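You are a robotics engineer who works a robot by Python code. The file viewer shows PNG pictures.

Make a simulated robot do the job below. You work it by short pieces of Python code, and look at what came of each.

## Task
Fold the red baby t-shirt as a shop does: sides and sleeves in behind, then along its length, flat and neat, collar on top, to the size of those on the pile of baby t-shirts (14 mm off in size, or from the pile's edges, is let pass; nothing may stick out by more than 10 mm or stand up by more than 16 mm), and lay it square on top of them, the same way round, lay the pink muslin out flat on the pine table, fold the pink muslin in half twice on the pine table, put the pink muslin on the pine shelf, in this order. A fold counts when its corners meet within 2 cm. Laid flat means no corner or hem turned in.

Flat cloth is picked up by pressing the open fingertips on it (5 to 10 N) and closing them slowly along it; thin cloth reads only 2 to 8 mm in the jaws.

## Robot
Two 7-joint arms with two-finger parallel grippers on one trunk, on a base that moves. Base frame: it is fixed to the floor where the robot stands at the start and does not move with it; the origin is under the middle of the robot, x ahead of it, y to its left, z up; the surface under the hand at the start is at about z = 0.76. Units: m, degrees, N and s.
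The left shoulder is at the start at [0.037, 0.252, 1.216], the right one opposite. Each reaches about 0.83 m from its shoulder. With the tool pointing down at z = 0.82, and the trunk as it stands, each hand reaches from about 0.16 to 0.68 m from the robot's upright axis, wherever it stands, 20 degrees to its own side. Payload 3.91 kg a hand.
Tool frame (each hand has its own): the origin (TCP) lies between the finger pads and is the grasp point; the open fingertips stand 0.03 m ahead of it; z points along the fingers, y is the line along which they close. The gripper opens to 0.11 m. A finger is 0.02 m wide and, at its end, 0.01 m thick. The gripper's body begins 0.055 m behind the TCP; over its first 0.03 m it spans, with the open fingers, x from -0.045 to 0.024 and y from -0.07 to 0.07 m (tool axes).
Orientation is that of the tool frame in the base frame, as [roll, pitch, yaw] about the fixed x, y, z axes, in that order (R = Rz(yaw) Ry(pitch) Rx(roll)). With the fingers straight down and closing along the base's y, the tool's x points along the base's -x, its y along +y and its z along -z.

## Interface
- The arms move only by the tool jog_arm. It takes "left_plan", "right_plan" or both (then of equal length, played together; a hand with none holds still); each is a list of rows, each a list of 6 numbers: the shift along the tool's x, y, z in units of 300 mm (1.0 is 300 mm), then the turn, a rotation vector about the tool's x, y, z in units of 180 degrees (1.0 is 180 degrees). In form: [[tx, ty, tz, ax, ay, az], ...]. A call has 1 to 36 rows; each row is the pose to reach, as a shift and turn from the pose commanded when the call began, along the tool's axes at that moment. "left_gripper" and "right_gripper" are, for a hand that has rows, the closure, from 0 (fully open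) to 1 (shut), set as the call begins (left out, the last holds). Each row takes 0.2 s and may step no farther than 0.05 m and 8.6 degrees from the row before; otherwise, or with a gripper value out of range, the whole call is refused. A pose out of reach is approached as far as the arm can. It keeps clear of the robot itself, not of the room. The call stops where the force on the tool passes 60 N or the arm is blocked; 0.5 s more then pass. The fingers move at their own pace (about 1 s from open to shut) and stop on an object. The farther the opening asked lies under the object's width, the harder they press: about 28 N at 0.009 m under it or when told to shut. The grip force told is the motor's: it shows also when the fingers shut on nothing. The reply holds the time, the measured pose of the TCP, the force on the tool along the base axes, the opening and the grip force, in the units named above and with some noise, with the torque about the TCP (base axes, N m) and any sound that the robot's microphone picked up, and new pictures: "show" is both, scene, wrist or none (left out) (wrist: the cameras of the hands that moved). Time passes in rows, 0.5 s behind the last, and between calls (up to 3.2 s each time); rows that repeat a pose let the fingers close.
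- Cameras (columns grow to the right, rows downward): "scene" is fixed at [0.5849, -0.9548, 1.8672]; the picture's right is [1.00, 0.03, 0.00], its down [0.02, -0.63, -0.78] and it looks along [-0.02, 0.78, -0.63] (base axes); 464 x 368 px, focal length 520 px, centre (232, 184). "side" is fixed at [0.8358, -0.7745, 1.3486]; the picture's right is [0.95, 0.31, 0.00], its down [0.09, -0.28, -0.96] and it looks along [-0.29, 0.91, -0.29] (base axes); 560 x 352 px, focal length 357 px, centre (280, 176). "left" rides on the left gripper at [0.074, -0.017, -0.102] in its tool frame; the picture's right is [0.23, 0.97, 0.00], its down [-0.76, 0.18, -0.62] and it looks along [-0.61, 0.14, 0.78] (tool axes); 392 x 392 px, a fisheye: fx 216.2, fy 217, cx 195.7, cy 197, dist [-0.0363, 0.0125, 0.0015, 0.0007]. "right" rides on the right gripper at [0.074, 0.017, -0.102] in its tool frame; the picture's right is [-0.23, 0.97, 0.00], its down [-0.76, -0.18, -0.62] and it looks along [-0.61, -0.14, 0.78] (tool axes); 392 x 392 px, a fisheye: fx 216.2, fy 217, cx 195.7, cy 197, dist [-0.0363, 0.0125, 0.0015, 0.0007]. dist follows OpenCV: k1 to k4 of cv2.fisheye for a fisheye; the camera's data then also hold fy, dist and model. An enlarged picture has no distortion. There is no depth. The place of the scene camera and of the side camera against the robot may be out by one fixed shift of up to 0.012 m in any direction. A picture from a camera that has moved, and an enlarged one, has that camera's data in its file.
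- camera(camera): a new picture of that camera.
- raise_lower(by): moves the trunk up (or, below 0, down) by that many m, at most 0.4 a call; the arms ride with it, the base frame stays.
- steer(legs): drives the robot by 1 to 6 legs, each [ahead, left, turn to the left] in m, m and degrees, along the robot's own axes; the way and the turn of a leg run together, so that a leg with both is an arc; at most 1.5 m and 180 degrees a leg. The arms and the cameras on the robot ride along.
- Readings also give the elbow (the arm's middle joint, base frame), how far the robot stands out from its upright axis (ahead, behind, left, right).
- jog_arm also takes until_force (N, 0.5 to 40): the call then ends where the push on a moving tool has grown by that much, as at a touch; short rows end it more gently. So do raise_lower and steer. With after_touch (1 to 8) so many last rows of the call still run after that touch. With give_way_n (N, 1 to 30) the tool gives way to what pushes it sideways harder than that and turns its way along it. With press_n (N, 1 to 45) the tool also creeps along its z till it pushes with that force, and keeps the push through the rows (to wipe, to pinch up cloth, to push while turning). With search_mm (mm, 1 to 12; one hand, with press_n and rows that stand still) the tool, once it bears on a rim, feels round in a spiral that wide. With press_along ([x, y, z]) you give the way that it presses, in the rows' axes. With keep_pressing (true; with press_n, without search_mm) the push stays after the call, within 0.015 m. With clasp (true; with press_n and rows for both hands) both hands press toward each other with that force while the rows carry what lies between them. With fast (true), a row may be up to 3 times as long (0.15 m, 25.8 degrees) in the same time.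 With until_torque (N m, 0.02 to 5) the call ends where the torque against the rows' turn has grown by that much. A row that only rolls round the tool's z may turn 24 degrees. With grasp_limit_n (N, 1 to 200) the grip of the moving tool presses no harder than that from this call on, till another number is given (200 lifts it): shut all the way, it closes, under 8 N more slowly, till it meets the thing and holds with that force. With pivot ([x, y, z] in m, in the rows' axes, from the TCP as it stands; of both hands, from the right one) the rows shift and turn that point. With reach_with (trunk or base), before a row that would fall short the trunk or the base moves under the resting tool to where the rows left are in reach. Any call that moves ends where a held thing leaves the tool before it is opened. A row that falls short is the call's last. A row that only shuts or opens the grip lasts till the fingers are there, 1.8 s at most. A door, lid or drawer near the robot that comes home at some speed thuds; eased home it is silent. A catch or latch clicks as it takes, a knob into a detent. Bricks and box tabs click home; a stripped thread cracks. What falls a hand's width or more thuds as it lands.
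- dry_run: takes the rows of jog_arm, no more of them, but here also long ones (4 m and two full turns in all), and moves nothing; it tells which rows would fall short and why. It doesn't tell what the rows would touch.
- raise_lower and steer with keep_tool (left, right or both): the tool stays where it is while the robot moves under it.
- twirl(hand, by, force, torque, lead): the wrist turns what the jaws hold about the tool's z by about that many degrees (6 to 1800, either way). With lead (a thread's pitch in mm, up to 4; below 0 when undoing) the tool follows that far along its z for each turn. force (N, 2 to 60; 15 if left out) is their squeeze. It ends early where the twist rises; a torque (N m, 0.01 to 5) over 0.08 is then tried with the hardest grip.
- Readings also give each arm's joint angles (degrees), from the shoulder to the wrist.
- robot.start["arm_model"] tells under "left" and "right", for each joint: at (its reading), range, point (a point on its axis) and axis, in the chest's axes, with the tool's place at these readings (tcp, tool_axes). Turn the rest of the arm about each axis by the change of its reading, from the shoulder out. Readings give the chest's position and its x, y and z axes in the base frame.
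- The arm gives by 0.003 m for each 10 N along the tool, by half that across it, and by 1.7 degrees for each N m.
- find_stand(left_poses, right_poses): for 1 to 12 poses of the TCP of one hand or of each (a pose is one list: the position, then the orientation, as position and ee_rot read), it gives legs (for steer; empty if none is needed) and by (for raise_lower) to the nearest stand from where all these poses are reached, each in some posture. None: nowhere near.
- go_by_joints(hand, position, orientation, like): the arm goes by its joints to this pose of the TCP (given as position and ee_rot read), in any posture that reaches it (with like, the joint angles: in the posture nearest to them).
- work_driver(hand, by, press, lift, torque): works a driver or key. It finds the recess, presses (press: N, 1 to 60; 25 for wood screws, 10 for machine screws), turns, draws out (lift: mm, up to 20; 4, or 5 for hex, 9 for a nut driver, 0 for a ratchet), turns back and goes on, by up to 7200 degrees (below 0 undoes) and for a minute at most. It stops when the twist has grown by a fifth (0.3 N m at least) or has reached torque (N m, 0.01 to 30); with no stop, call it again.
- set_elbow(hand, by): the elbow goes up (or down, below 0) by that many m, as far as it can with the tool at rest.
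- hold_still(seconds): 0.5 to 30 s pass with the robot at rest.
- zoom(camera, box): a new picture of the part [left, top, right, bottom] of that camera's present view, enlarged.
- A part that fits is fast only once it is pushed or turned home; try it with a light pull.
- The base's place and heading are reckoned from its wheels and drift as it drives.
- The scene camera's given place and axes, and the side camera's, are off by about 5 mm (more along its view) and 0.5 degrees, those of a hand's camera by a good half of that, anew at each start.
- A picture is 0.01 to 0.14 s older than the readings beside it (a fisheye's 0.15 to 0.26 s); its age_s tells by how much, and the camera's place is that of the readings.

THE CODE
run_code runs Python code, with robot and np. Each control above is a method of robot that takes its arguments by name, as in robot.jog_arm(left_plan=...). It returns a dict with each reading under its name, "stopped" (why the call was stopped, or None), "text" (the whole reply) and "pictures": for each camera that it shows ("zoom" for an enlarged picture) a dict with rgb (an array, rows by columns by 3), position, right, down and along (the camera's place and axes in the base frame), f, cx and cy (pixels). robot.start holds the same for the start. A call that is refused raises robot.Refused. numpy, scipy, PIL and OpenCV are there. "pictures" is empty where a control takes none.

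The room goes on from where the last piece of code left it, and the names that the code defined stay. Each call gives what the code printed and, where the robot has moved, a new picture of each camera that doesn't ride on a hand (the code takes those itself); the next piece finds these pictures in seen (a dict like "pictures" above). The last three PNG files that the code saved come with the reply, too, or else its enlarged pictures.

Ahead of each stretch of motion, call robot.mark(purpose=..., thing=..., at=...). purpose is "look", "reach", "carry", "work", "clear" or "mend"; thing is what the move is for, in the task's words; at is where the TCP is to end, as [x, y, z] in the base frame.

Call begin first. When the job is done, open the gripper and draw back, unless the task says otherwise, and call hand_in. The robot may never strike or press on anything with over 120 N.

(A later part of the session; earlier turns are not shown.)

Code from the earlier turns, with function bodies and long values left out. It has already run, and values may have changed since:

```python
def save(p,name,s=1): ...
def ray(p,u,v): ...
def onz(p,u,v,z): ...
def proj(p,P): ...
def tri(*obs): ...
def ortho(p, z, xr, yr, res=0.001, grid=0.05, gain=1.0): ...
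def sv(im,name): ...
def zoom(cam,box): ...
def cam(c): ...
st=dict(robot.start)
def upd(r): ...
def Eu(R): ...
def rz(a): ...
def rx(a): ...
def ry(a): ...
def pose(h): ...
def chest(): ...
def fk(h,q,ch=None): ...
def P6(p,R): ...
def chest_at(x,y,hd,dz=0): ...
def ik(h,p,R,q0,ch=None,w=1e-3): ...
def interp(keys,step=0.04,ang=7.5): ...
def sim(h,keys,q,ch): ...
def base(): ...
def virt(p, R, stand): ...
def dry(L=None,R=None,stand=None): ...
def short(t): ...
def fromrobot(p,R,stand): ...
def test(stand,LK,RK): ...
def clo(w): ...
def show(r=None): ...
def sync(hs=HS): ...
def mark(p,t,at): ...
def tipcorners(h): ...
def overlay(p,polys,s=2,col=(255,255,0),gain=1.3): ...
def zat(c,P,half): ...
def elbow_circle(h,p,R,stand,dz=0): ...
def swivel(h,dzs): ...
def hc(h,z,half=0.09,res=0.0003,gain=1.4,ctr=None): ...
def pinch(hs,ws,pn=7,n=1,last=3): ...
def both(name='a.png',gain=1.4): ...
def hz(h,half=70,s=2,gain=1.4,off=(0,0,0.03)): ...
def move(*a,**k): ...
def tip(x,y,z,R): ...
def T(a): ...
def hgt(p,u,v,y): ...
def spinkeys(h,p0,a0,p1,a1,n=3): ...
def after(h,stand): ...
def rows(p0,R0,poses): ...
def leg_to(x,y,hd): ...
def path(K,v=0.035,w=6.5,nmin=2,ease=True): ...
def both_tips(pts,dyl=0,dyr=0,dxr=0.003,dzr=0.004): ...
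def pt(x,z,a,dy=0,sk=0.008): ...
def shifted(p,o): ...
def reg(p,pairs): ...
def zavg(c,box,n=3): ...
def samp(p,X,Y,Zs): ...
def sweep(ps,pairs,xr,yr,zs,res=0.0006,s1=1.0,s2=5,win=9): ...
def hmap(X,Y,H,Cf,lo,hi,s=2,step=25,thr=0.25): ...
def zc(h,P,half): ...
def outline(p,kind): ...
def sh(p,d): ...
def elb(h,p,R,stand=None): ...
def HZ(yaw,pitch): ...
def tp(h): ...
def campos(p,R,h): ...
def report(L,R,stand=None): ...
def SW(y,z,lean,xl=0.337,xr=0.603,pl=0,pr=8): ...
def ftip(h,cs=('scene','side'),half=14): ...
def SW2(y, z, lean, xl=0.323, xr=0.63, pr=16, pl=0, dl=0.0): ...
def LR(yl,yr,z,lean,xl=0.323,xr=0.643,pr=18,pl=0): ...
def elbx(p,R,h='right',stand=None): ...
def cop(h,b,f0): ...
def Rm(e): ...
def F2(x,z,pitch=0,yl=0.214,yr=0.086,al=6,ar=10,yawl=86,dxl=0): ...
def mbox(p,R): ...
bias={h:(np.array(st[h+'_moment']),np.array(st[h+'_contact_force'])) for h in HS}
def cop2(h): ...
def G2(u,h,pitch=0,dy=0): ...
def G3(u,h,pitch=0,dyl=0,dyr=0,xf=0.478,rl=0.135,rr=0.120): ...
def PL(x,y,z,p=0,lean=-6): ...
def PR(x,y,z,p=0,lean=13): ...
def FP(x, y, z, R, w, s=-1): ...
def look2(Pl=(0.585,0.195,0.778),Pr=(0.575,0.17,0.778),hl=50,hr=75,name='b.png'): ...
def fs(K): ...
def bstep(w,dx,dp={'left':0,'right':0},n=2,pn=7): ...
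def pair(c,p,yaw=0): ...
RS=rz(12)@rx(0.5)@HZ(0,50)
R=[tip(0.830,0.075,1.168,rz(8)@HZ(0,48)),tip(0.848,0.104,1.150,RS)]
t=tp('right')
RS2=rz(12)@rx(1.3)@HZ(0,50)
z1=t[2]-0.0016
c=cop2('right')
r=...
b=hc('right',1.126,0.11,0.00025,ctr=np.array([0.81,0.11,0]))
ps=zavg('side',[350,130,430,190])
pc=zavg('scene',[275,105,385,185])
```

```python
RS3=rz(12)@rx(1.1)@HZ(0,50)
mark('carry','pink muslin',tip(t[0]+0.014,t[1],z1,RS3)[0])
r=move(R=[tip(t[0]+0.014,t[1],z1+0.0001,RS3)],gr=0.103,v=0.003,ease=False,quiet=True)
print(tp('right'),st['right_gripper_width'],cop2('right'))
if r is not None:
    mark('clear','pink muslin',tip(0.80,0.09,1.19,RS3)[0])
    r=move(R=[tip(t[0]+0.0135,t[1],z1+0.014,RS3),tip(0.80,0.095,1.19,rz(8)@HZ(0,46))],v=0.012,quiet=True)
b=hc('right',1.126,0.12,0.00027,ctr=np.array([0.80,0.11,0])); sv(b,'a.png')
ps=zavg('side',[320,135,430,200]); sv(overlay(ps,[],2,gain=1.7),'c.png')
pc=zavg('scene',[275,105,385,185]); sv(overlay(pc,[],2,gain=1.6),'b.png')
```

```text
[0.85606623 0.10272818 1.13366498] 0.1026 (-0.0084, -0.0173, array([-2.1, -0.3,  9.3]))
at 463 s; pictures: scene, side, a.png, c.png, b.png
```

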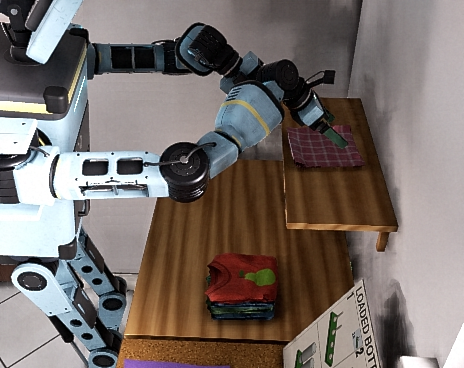

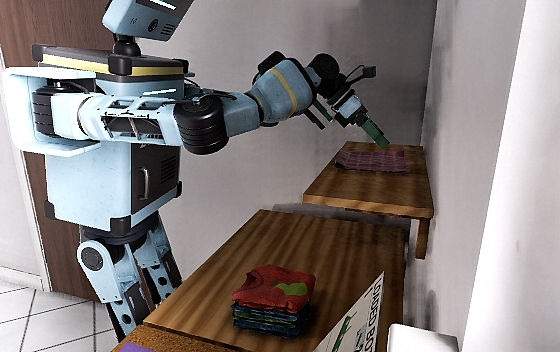

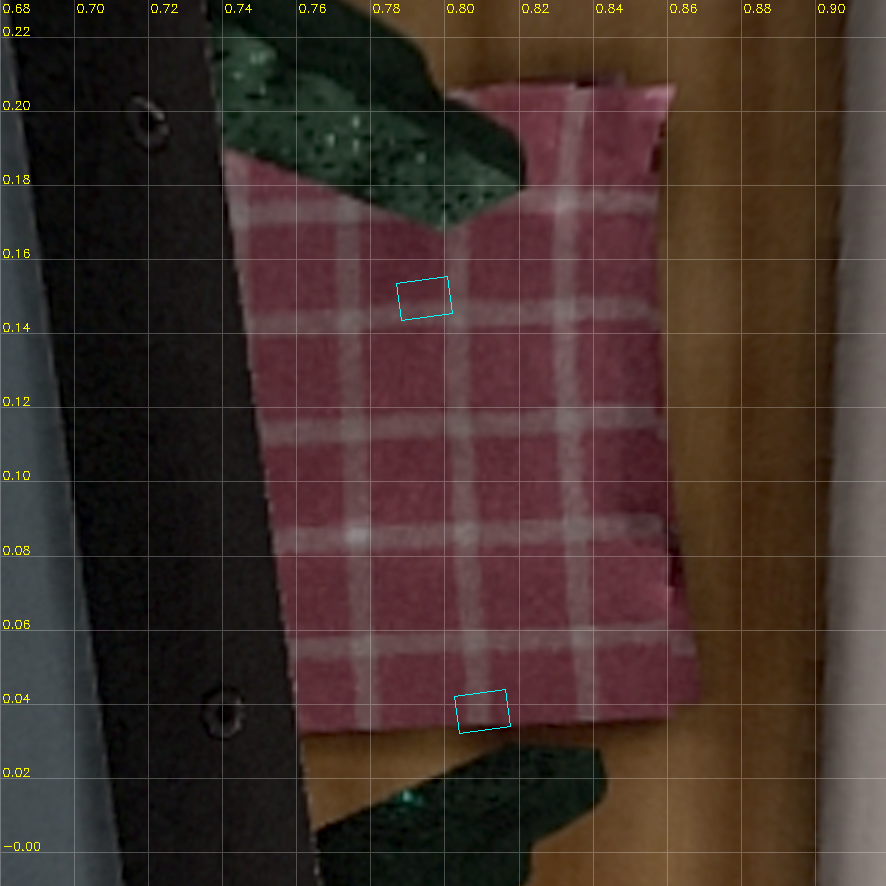

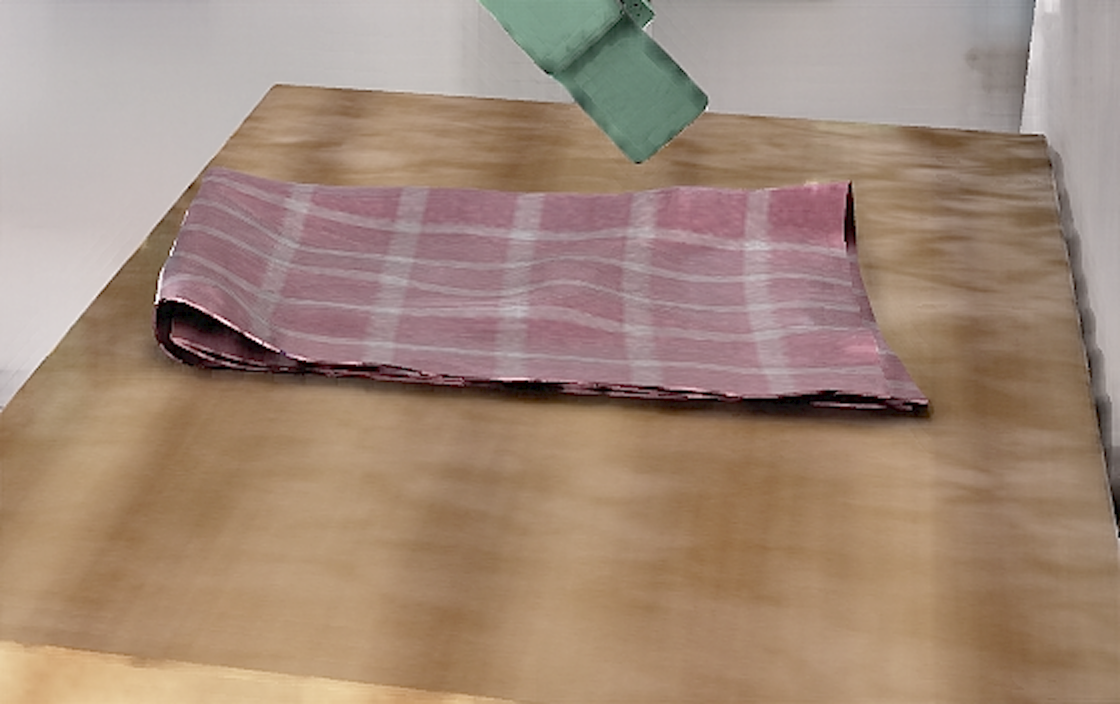

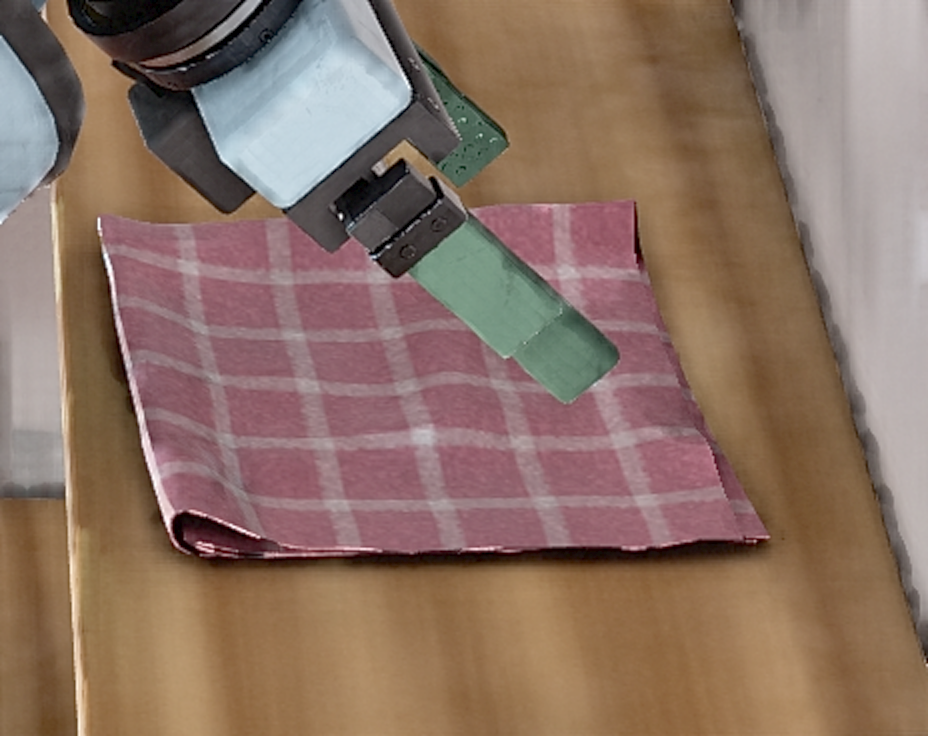

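```python
zl=zc('left',np.array([0.84,0.195,1.128]),22); zr=zc('right',np.array([0.85,0.195,1.13]),28)
sv(np.hstack([overlay(zl,[],2,gain=1.7),overlay(zr,[],2,gain=1.7)]),'a.png')
zs=zavg('side',[385,143,415,162]); zsc=zavg('scene',[338,118,362,137])
sv(overlay(zs,[],2,gain=1.8),'b.png'); sv(overlay(zsc,[],2,gain=1.7),'c.png')
```

```text
at 463 s; pictures: a.png, b.png, c.png
```

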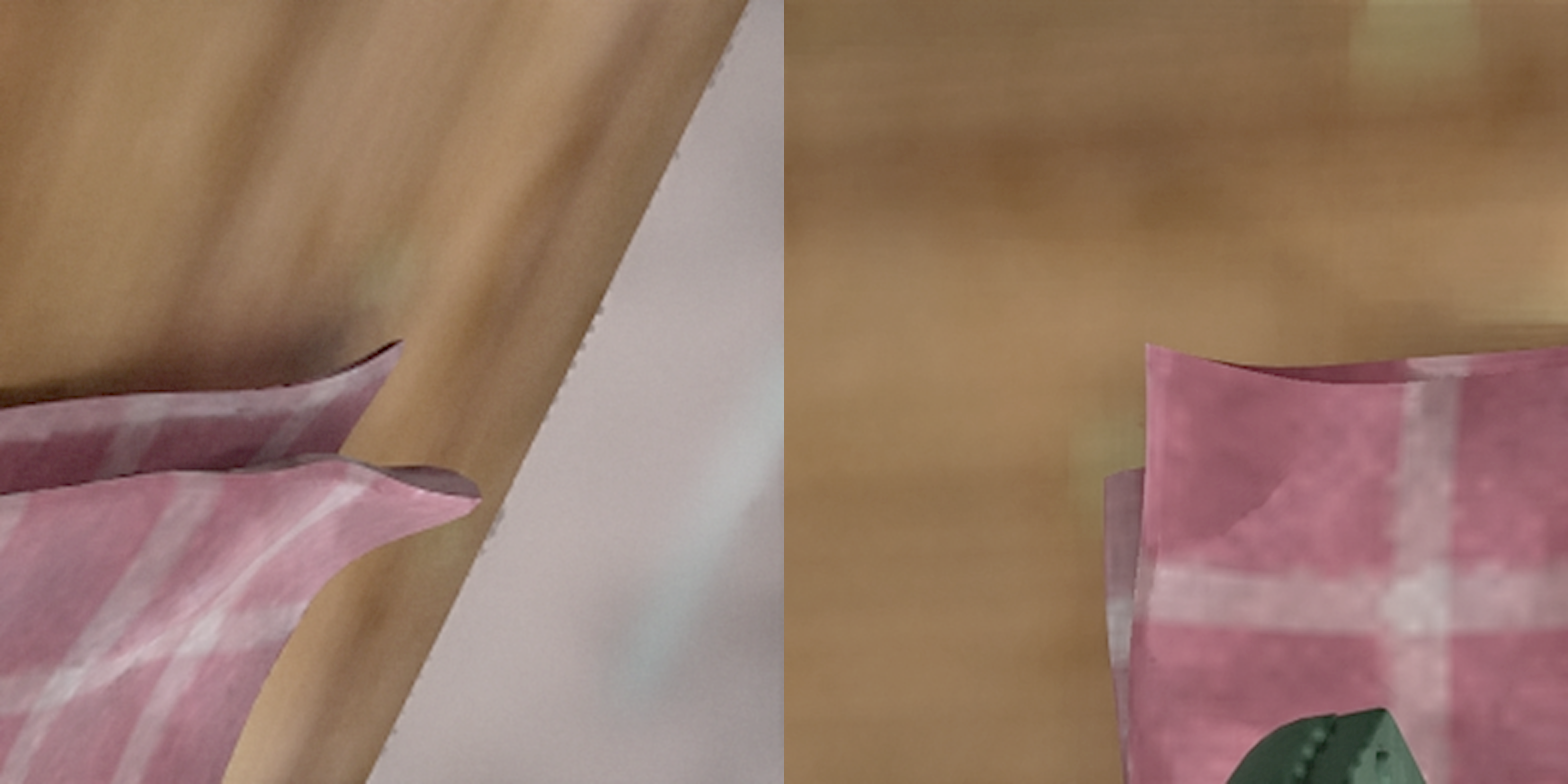

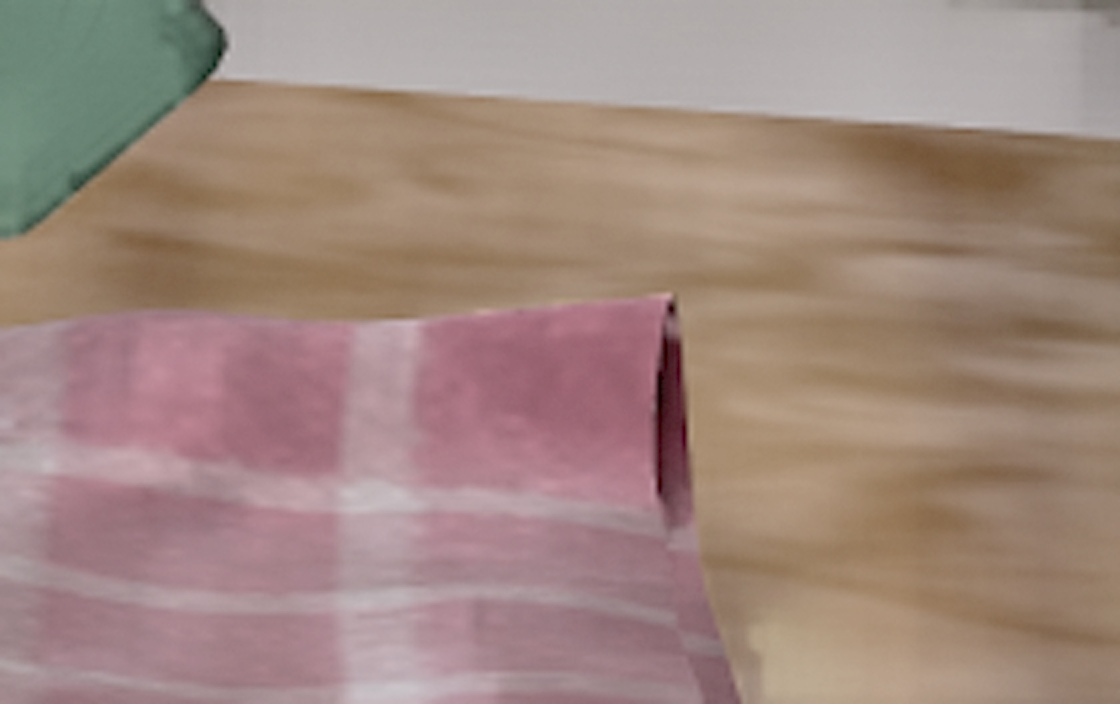

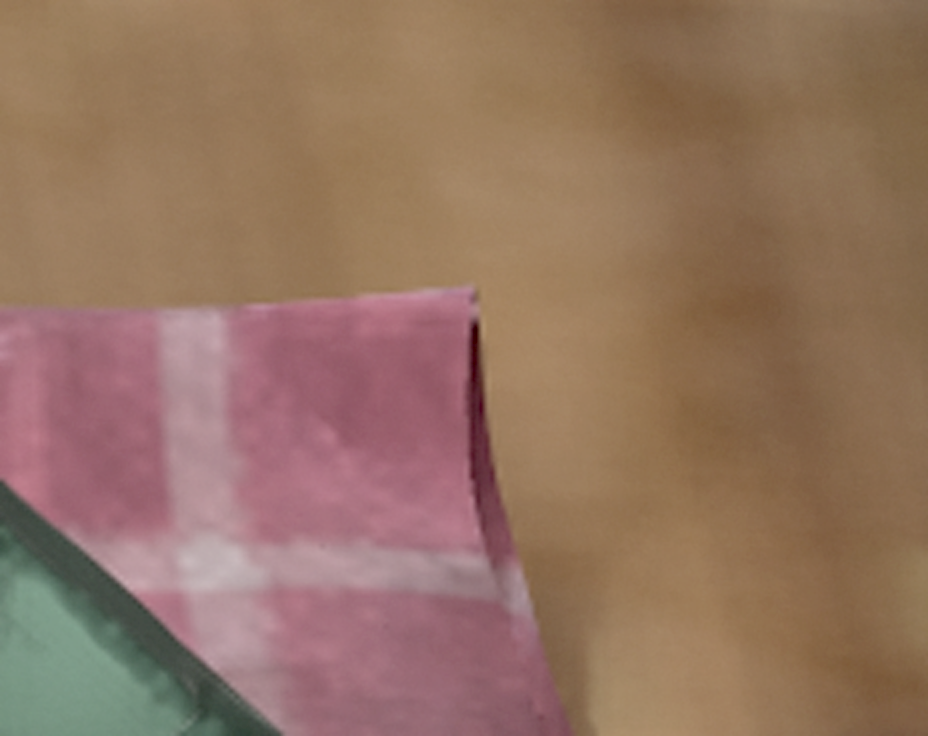

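```python
A,e1=tri((zl,480/2,497/2),(zr,(1147-784)/2,345/2)); B,e2=tri((zl,403/2,340/2),(zr,(1107-784)/2,477/2))
print(A.round(4),e1,B.round(4),e2,(A-B).round(4),np.linalg.norm(A-B))
print(tri((zs,672/2,294/2),(zsc,474/2,288/2)))
```

```text
[0.8519 0.1928 1.1406] [0.0026016495936529074, 0.002601649593653034] [0.8444 0.2047 1.1283] [0.0028088843106056716, 0.0028088843106057197] [ 0.0075 -0.0119  0.0123] 0.01864982211855501
(array([0.86091492, 0.21072163, 1.13180419]), [0.0016185639117688422, 0.0016185639117690252])
at 463 s; pictures: none, as the robot has not moved
```

```python
RLp=pose('left')[1]
def LF(x,y,z,w=0.02): return FP(x,y,z,RLp,w+0.02)   # lower finger's outer tip edge
L=[LF(0.74,0.187,1.185),LF(0.826,0.176,1.156)]
R=[tip(0.70,0.01,1.225,rz(4)@HZ(0,46)),tip(0.60,-0.08,1.24,HZ(0,46))]
print([elb('left',*k) for k in L],[elb('right',*k)[0] for k in R],[elbx(*k) for k in R])
mark('work','pink muslin',LF(0.826,0.19,1.125)[0])
r=move(L=L,R=R,v=0.03,hold=1)
a=hc('left',1.128,0.08,0.0002,ctr=np.array([0.82,0.17,0])); sv(a,'a.png')
sv(overlay(zc('left',np.array([0.83,0.19,1.135]),55),[],2,gain=1.7),'b.png')
ps=zavg('side',[340,125,430,185]); sv(overlay(ps,[],2,gain=1.7),'c.png')
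```

```text
[(0.541, 0.426), (0.622, 0.331)] [0.469, 0.358] [array([ 0.436, -0.286,  1.322]), array([ 0.384, -0.378,  1.333])]
left [0.8183, 0.1786, 1.1907] [133.6, 4.0, 90.0] F [-1.0, 0.5, -0.2] w 0.0199 g 0.1 elb [0.4107, 0.3181, 1.247] q [93.8, -2.0, -57.3, 40.0, -140.1, 65.1, 124.0]
right [0.5795, -0.0808, 1.2619] [-180.0, -45.6, 0.3] F [-1.2, 0.5, 0.6] w 0.1026 g 0.2 elb [0.4029, -0.3659, 1.2841] q [101.7, 44.3, -67.0, 122.8, -120.2, 101.8, 73.8]
t 466.0 base [0.0954, 0.0685, 5.8] chest [0.0824, 0.069, 1.2592] out [0.77, 0.28, 0.32, 0.54] stopped None
left joints allow a turn about the tool's z of: [300.0, -50.0]
right joints allow a turn about the tool's z of: [100.0, -250.0]
stops so far: 1
at 466 s; pictures: scene, side, a.png, b.png, c.png
```

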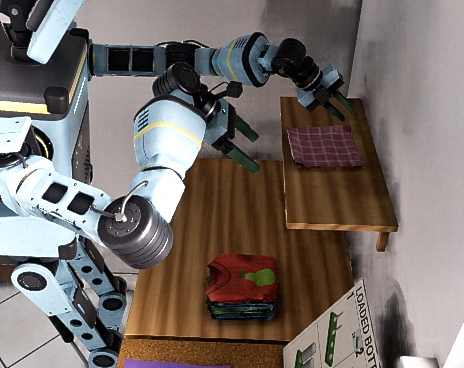

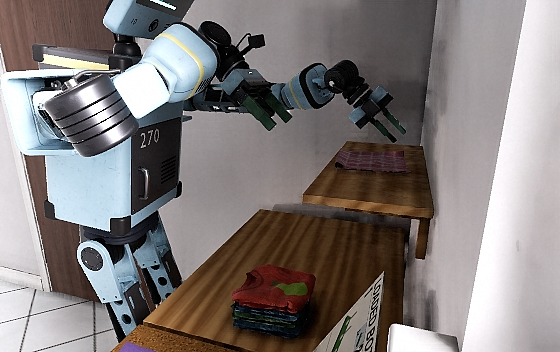

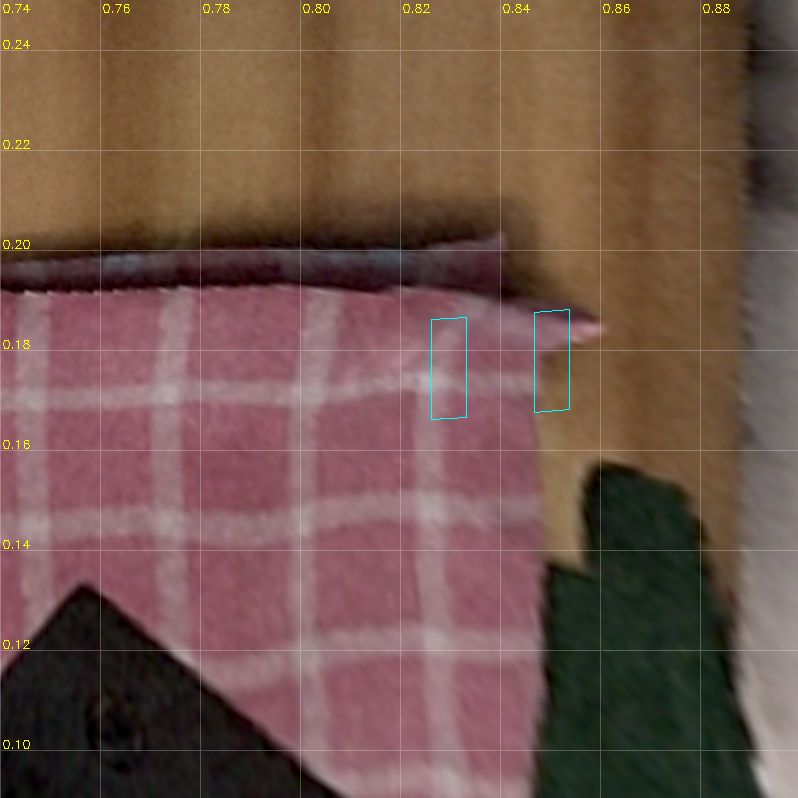

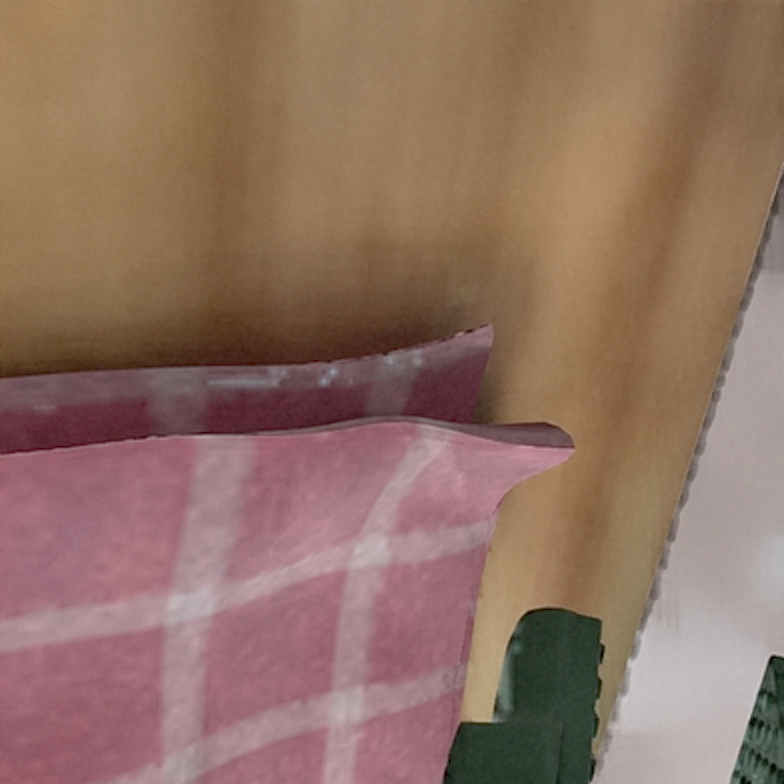

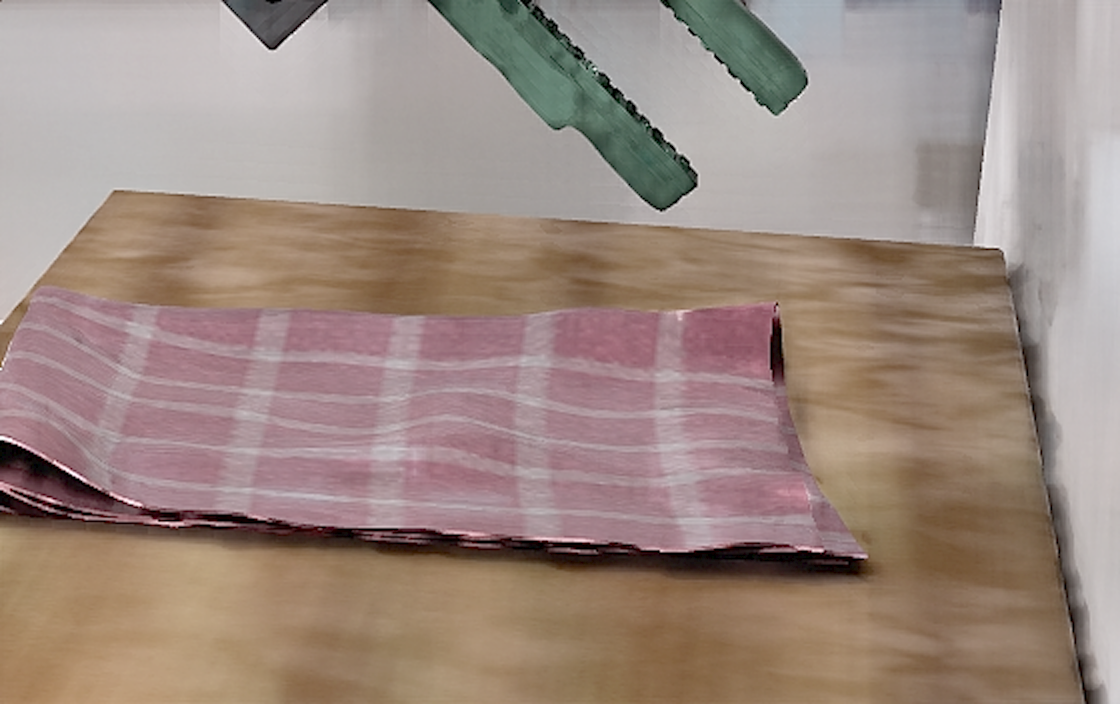

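```python
r=move(L=[LF(0.828,0.177,1.138),LF(0.828,0.187,1.129)],v=0.007,quiet=True)
if r is not None:
    r=move(L=[LF(0.828,0.189,1.114)],v=0.003,until_force=6,ease=False,quiet=True); print(tp('left'),st['left_contact_force'],r['stopped'])
    p,R_=pose('left')
    mark('clear','pink muslin',p+[-0.03,0,0.05])
    r=move(L=[(p+[0,0,0.014],R_),(p+[-0.025,0,0.05],R_)],v=0.012,quiet=True)
a=hc('left',1.126,0.10,0.00025,ctr=np.array([0.79,0.14,0])); sv(a,'a.png')
ps=zavg('side',[320,135,430,200]); sv(overlay(ps,[],2,gain=1.7),'c.png')
pc=zavg('scene',[275,105,385,185]); sv(overlay(pc,[],2,gain=1.6),'b.png')
```

```text
[0.8414947  0.18882409 1.13063759] [-0.6, 0.7, 2.7] None
at 471 s; pictures: scene, side, a.png, c.png, b.png
```

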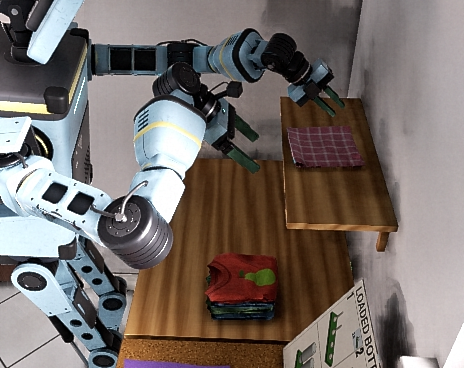

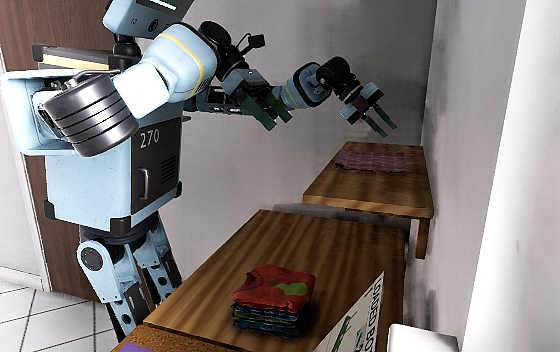

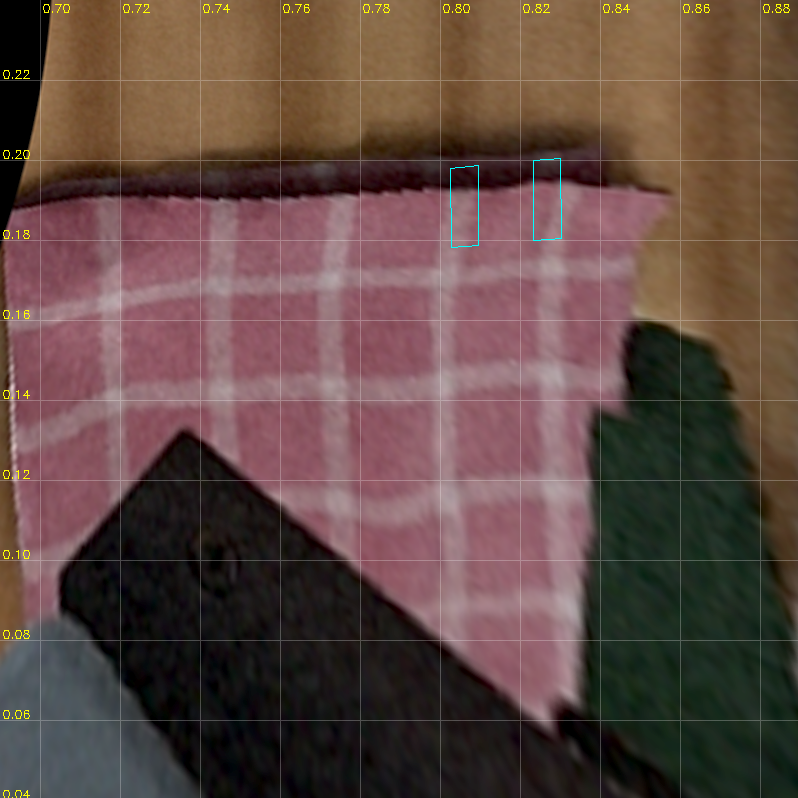

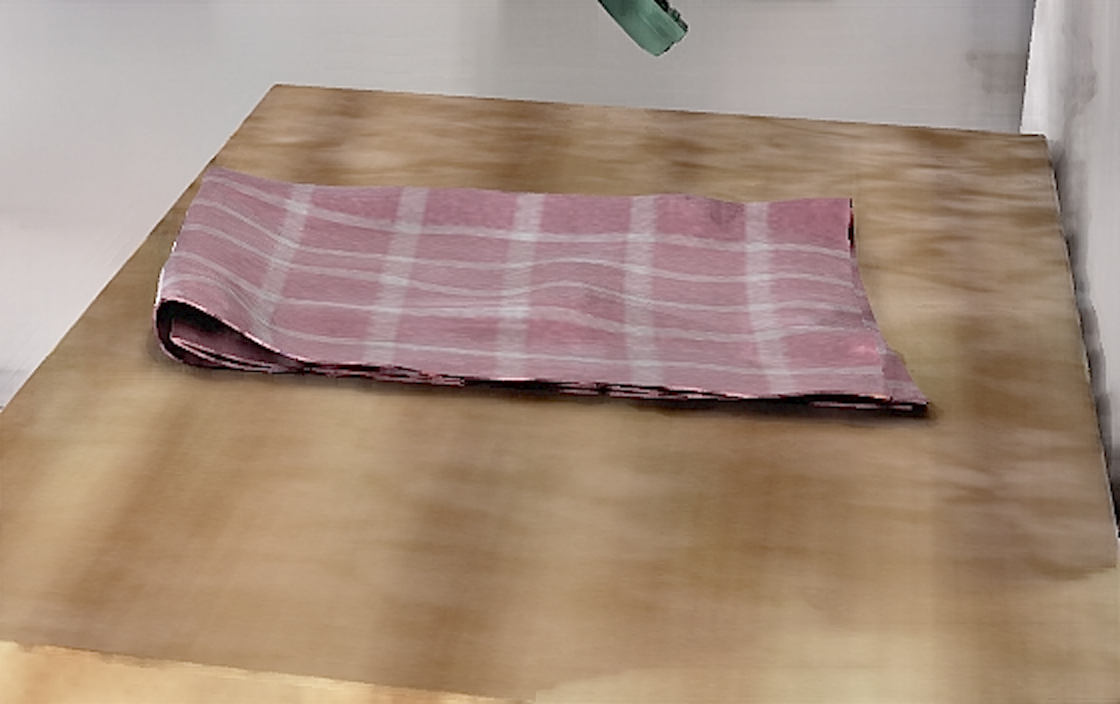

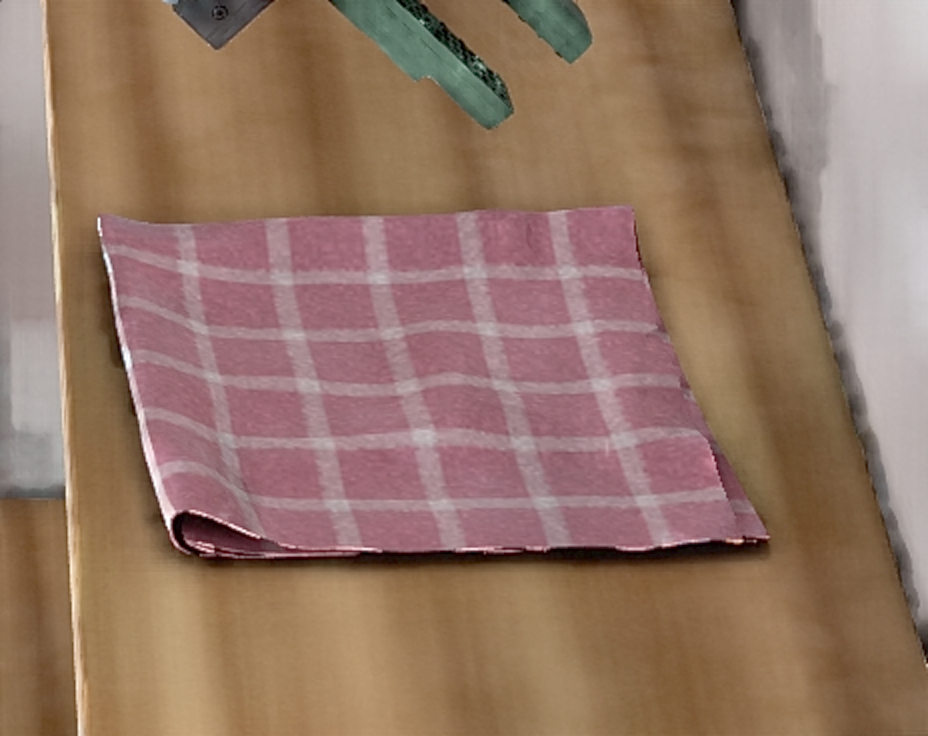

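```python
R_=pose('left')[1]
L=[tip(0.785,0.187,1.228,R_),tip(0.61,0.17,1.25,R_)]
print([elb('left',*k) for k in L])
mark('clear','pink muslin',L[-1][0])
r=move(L=L,v=0.03,gl=0.08)
pp=zavg('scene',[200,245,300,324],4); pq=zavg('side',[222,255,332,345],4)
sv(overlay(pp,[],2,gain=1.5),'a.png'); sv(overlay(pq,[],2,gain=1.7),'b.png')
pc2=zavg('scene',[280,115,375,180],4)
sv(ortho(pc2,1.116,(0.66,0.92),(0.0,0.26),0.0003,0.02,1.4),'c.png')
```

```text
[(0.576, 0.397), (0.425, 0.472)]
left [0.5891, 0.1717, 1.2697] [133.6, 4.6, 90.4] F [-0.6, 0.6, -0.7] w 0.0801 g 0.0 elb [0.391, 0.4289, 1.2261] q [89.4, 17.2, -53.8, 107.9, -135.7, 106.0, 153.7]
right [0.5796, -0.0807, 1.2614] [179.9, -45.5, 0.3] F [-1.1, 0.7, 0.5] w 0.1026 g 0.1 elb [0.402, -0.366, 1.2842] q [101.4, 44.3, -67.2, 122.6, -120.3, 101.6, 73.8]
t 473.4 base [0.0954, 0.0685, 5.8] chest [0.0814, 0.0689, 1.2596] out [0.56, 0.28, 0.4, 0.54] stopped None
left joints allow a turn about the tool's z of: [350.0, -30.0]
stops so far: 1
at 473 s; pictures: scene, side, a.png, b.png, c.png
```

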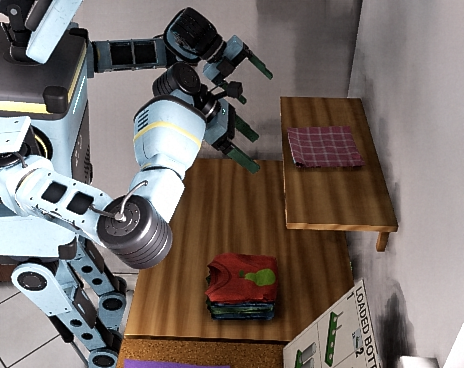

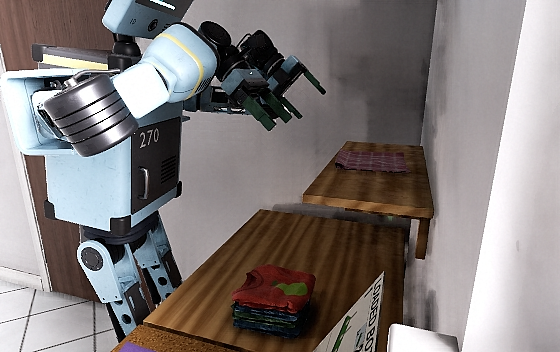

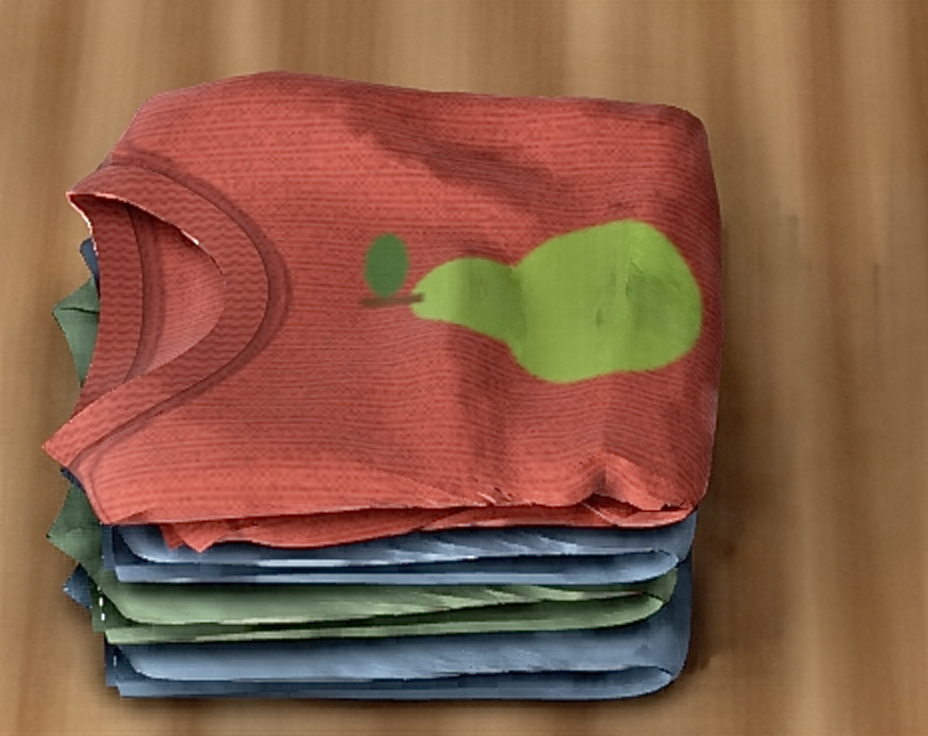

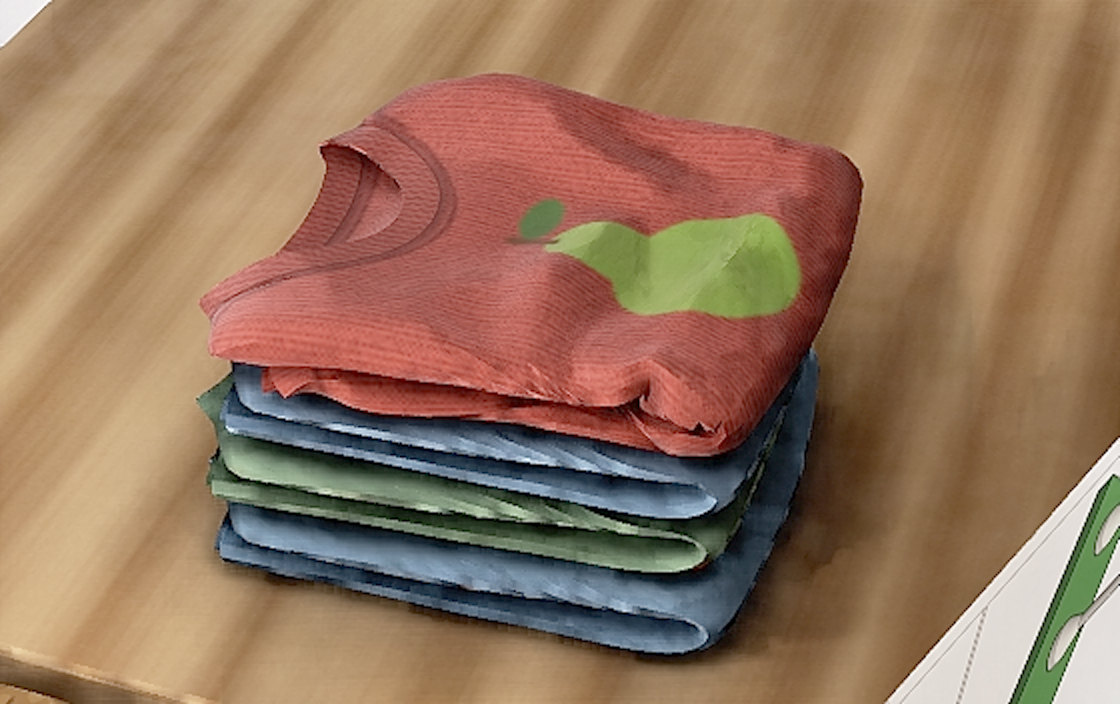

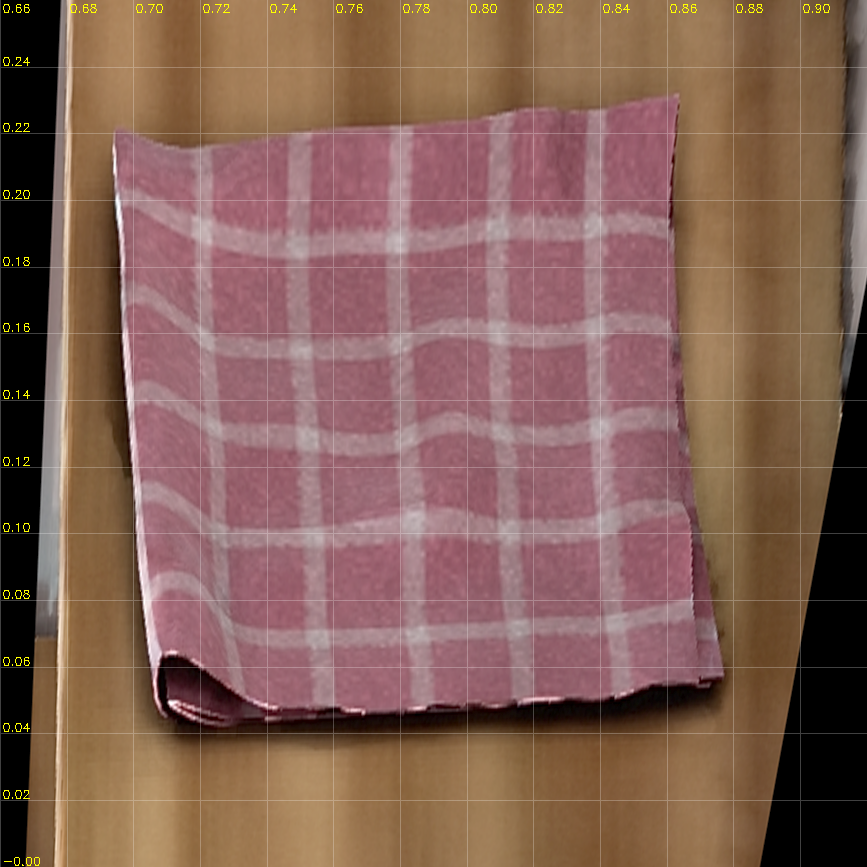

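```python
pts={'collar L':((70,193),(320,147)),'collar R':((45,448),(200,300)),'shoulder R':((104,523),(212,355)),'leaf':((387,265),(543,219)),'stem':((362,302),(506,241)),'pear neck':((515,265),(650,237)),'pear neck2':((508,345),(612,290)),'kink':((608,466),(650,370)),'neck V':((288,295),(455,197))}
for k,(a_,b_) in pts.items():
    X,e=tri((pp,a_[0]/2,a_[1]/2),(pq,b_[0]/2,b_[1]/2)); print(k,X.round(4),np.round(e,4))
for k,(a_,b_) in {'hump silhouette':((280,72),(495,74)),'far corner':((680,107),(840,150))}.items():
    X,e=tri((pp,a_[0]/2,a_[1]/2),(pq,b_[0]/2,b_[1]/2)); print(k,X.round(4),np.round(e,4))
P=np.array([0.57,-0.05,0.85])
a=overlay(zc('left',P,45),[],2,gain=1.6); b=overlay(zc('right',P,55),[],2,gain=1.6); sv(np.hstack([a,b]),'a.png')
```

```text
collar L [ 0.4901 -0.0043  0.8138] [0.0005 0.0005]
collar R [ 0.49   -0.0997  0.8165] [0.0009 0.0009]
shoulder R [ 0.508  -0.1283  0.8207] [0.0007 0.0007]
leaf [ 0.583  -0.0401  0.8271] [0.0009 0.0009]
stem [ 0.5759 -0.0545  0.827 ] [0.0004 0.0004]
pear neck [ 0.6191 -0.0402  0.8282] [0.0007 0.0007]
pear neck2 [ 0.6166 -0.0708  0.829 ] [0.0001 0.0001]
kink [ 0.6433 -0.1218  0.8417] [0.0009 0.0009]
neck V [ 0.5578 -0.0601  0.8402] [0.0041 0.0041]
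hump silhouette [0.5493 0.0149 0.8438] [0.0017 0.0017]
far corner [0.6673 0.0156 0.8351] [0.001 0.001]
at 473 s; pictures: a.png
```

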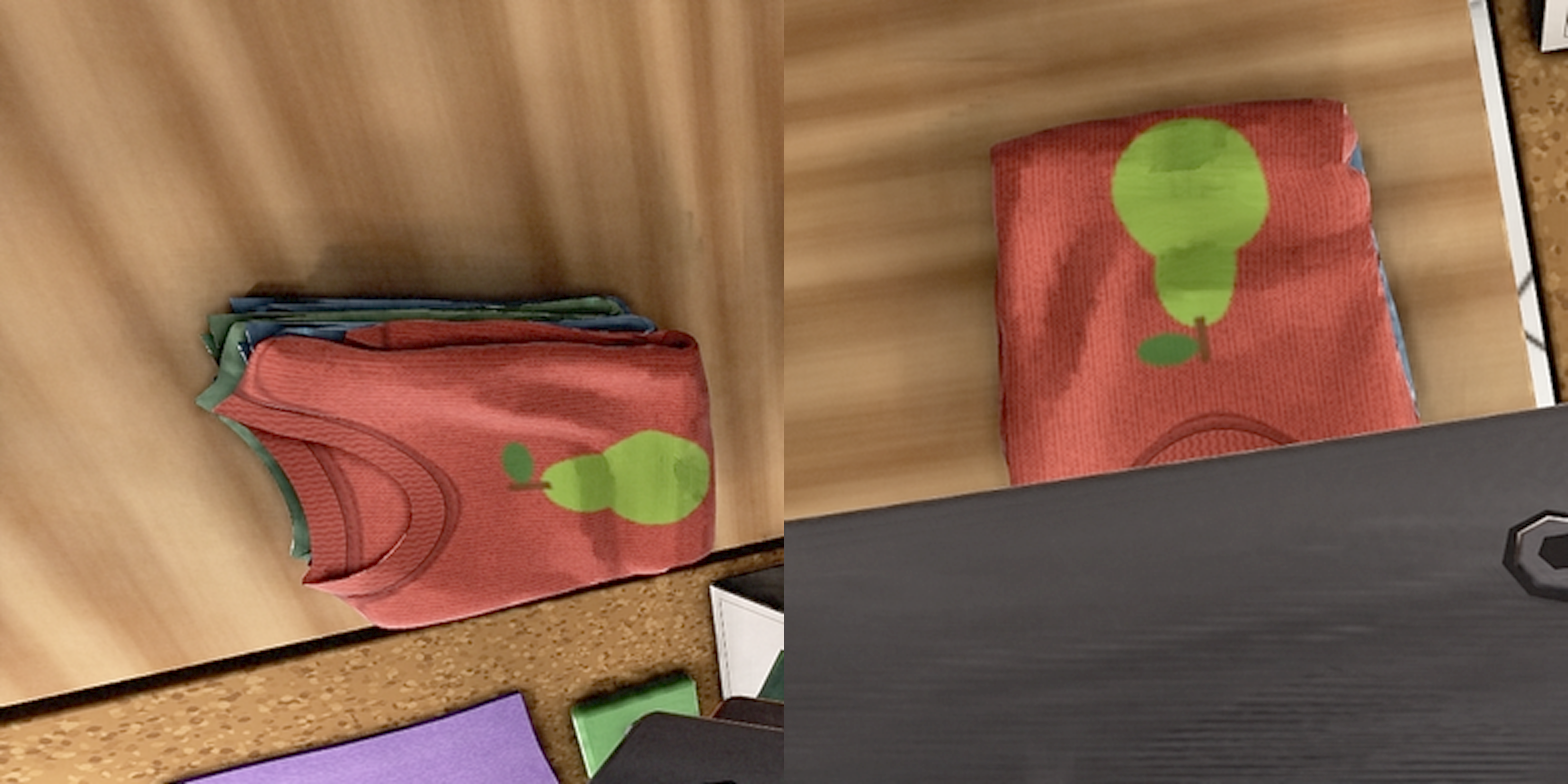

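```python
from scipy.ndimage import uniform_filter, gaussian_filter, median_filter
xr=(0.49,0.68); yr=(-0.14,0.03); res=0.0005
def feat(p,z):
    im=ortho(p,z,xr,yr,res,0,1.0).astype(float); g=np.log(im.mean(2)+8)
    return gaussian_filter(g,1.2)-gaussian_filter(g,7)
zs_=np.arange(0.806,0.862,0.001); C=[]
for z in zs_:
    a=feat(pp,z); b=feat(pq,z); k=41
    C.append(uniform_filter(a*b,k)/np.sqrt(uniform_filter(a*a,k)*uniform_filter(b*b,k)+1e-12))
C=np.array(C); H=zs_[C.argmax(0)]; Q=C.max(0)
np.set_printoptions(linewidth=200)
print('x',np.round(np.arange(xr[0],xr[1],res)[20::28],3))
for i in range(20,H.shape[0],24):
    print('%.3f'%(yr[1]-i*res),' '.join(('%4d'%round((H[i,j]-0.8)*1000) if Q[i,j]>0.45 else '   .') for j in range(20,H.shape[1],28)))
print(np.percentile(H[Q>0.55],[5,25,50,75,95]))
```

```text
x [0.5   0.514 0.528 0.542 0.556 0.57  0.584 0.598 0.612 0.626 0.64  0.654 0.668]
0.020   52   49   60   38   40   40   39   38    .    .   57   38   16
0.008   54    .   59    6    .   41   39   38    .    .   58    .   17
-0.004   55    .    .   11    .    .   40    .    .    .    .    .   17
-0.016   56   29   35   17    .    .   43   38   37   45    .   14   18
-0.028   56   29   35   23   22    .   26   43   42   33   34   21   22
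-0.040    .   34   37   24   25   27   29   31    .   31   34    .   25
-0.052    .   36   41   26   27   30   31   32   30   26   37   37   28
-0.064    .   34    .   28   28   30   32    .    .   27    .    .    .
-0.076    .    .    .   30   29    .    .   37   27    .   44    .    .
-0.088    .    .    .   32    .    .    .   43   44   37   39   39   18
-0.100    .    .   33   34    .    .    .    .   34    .   39    .   34
-0.112    .   26    .    .    .   24   25   25   26   30   32   29    .
-0.124    .   23   23   27   28   27   27    .    6    6    7   18    .
-0.136    .    .   25   19   29   28    .    .    .    .    .    .    .
[0.816 0.825 0.83  0.838 0.855]
at 473 s; pictures: none, as the robot has not moved
```

Request:
hand_in()

```text
Handed in.
```

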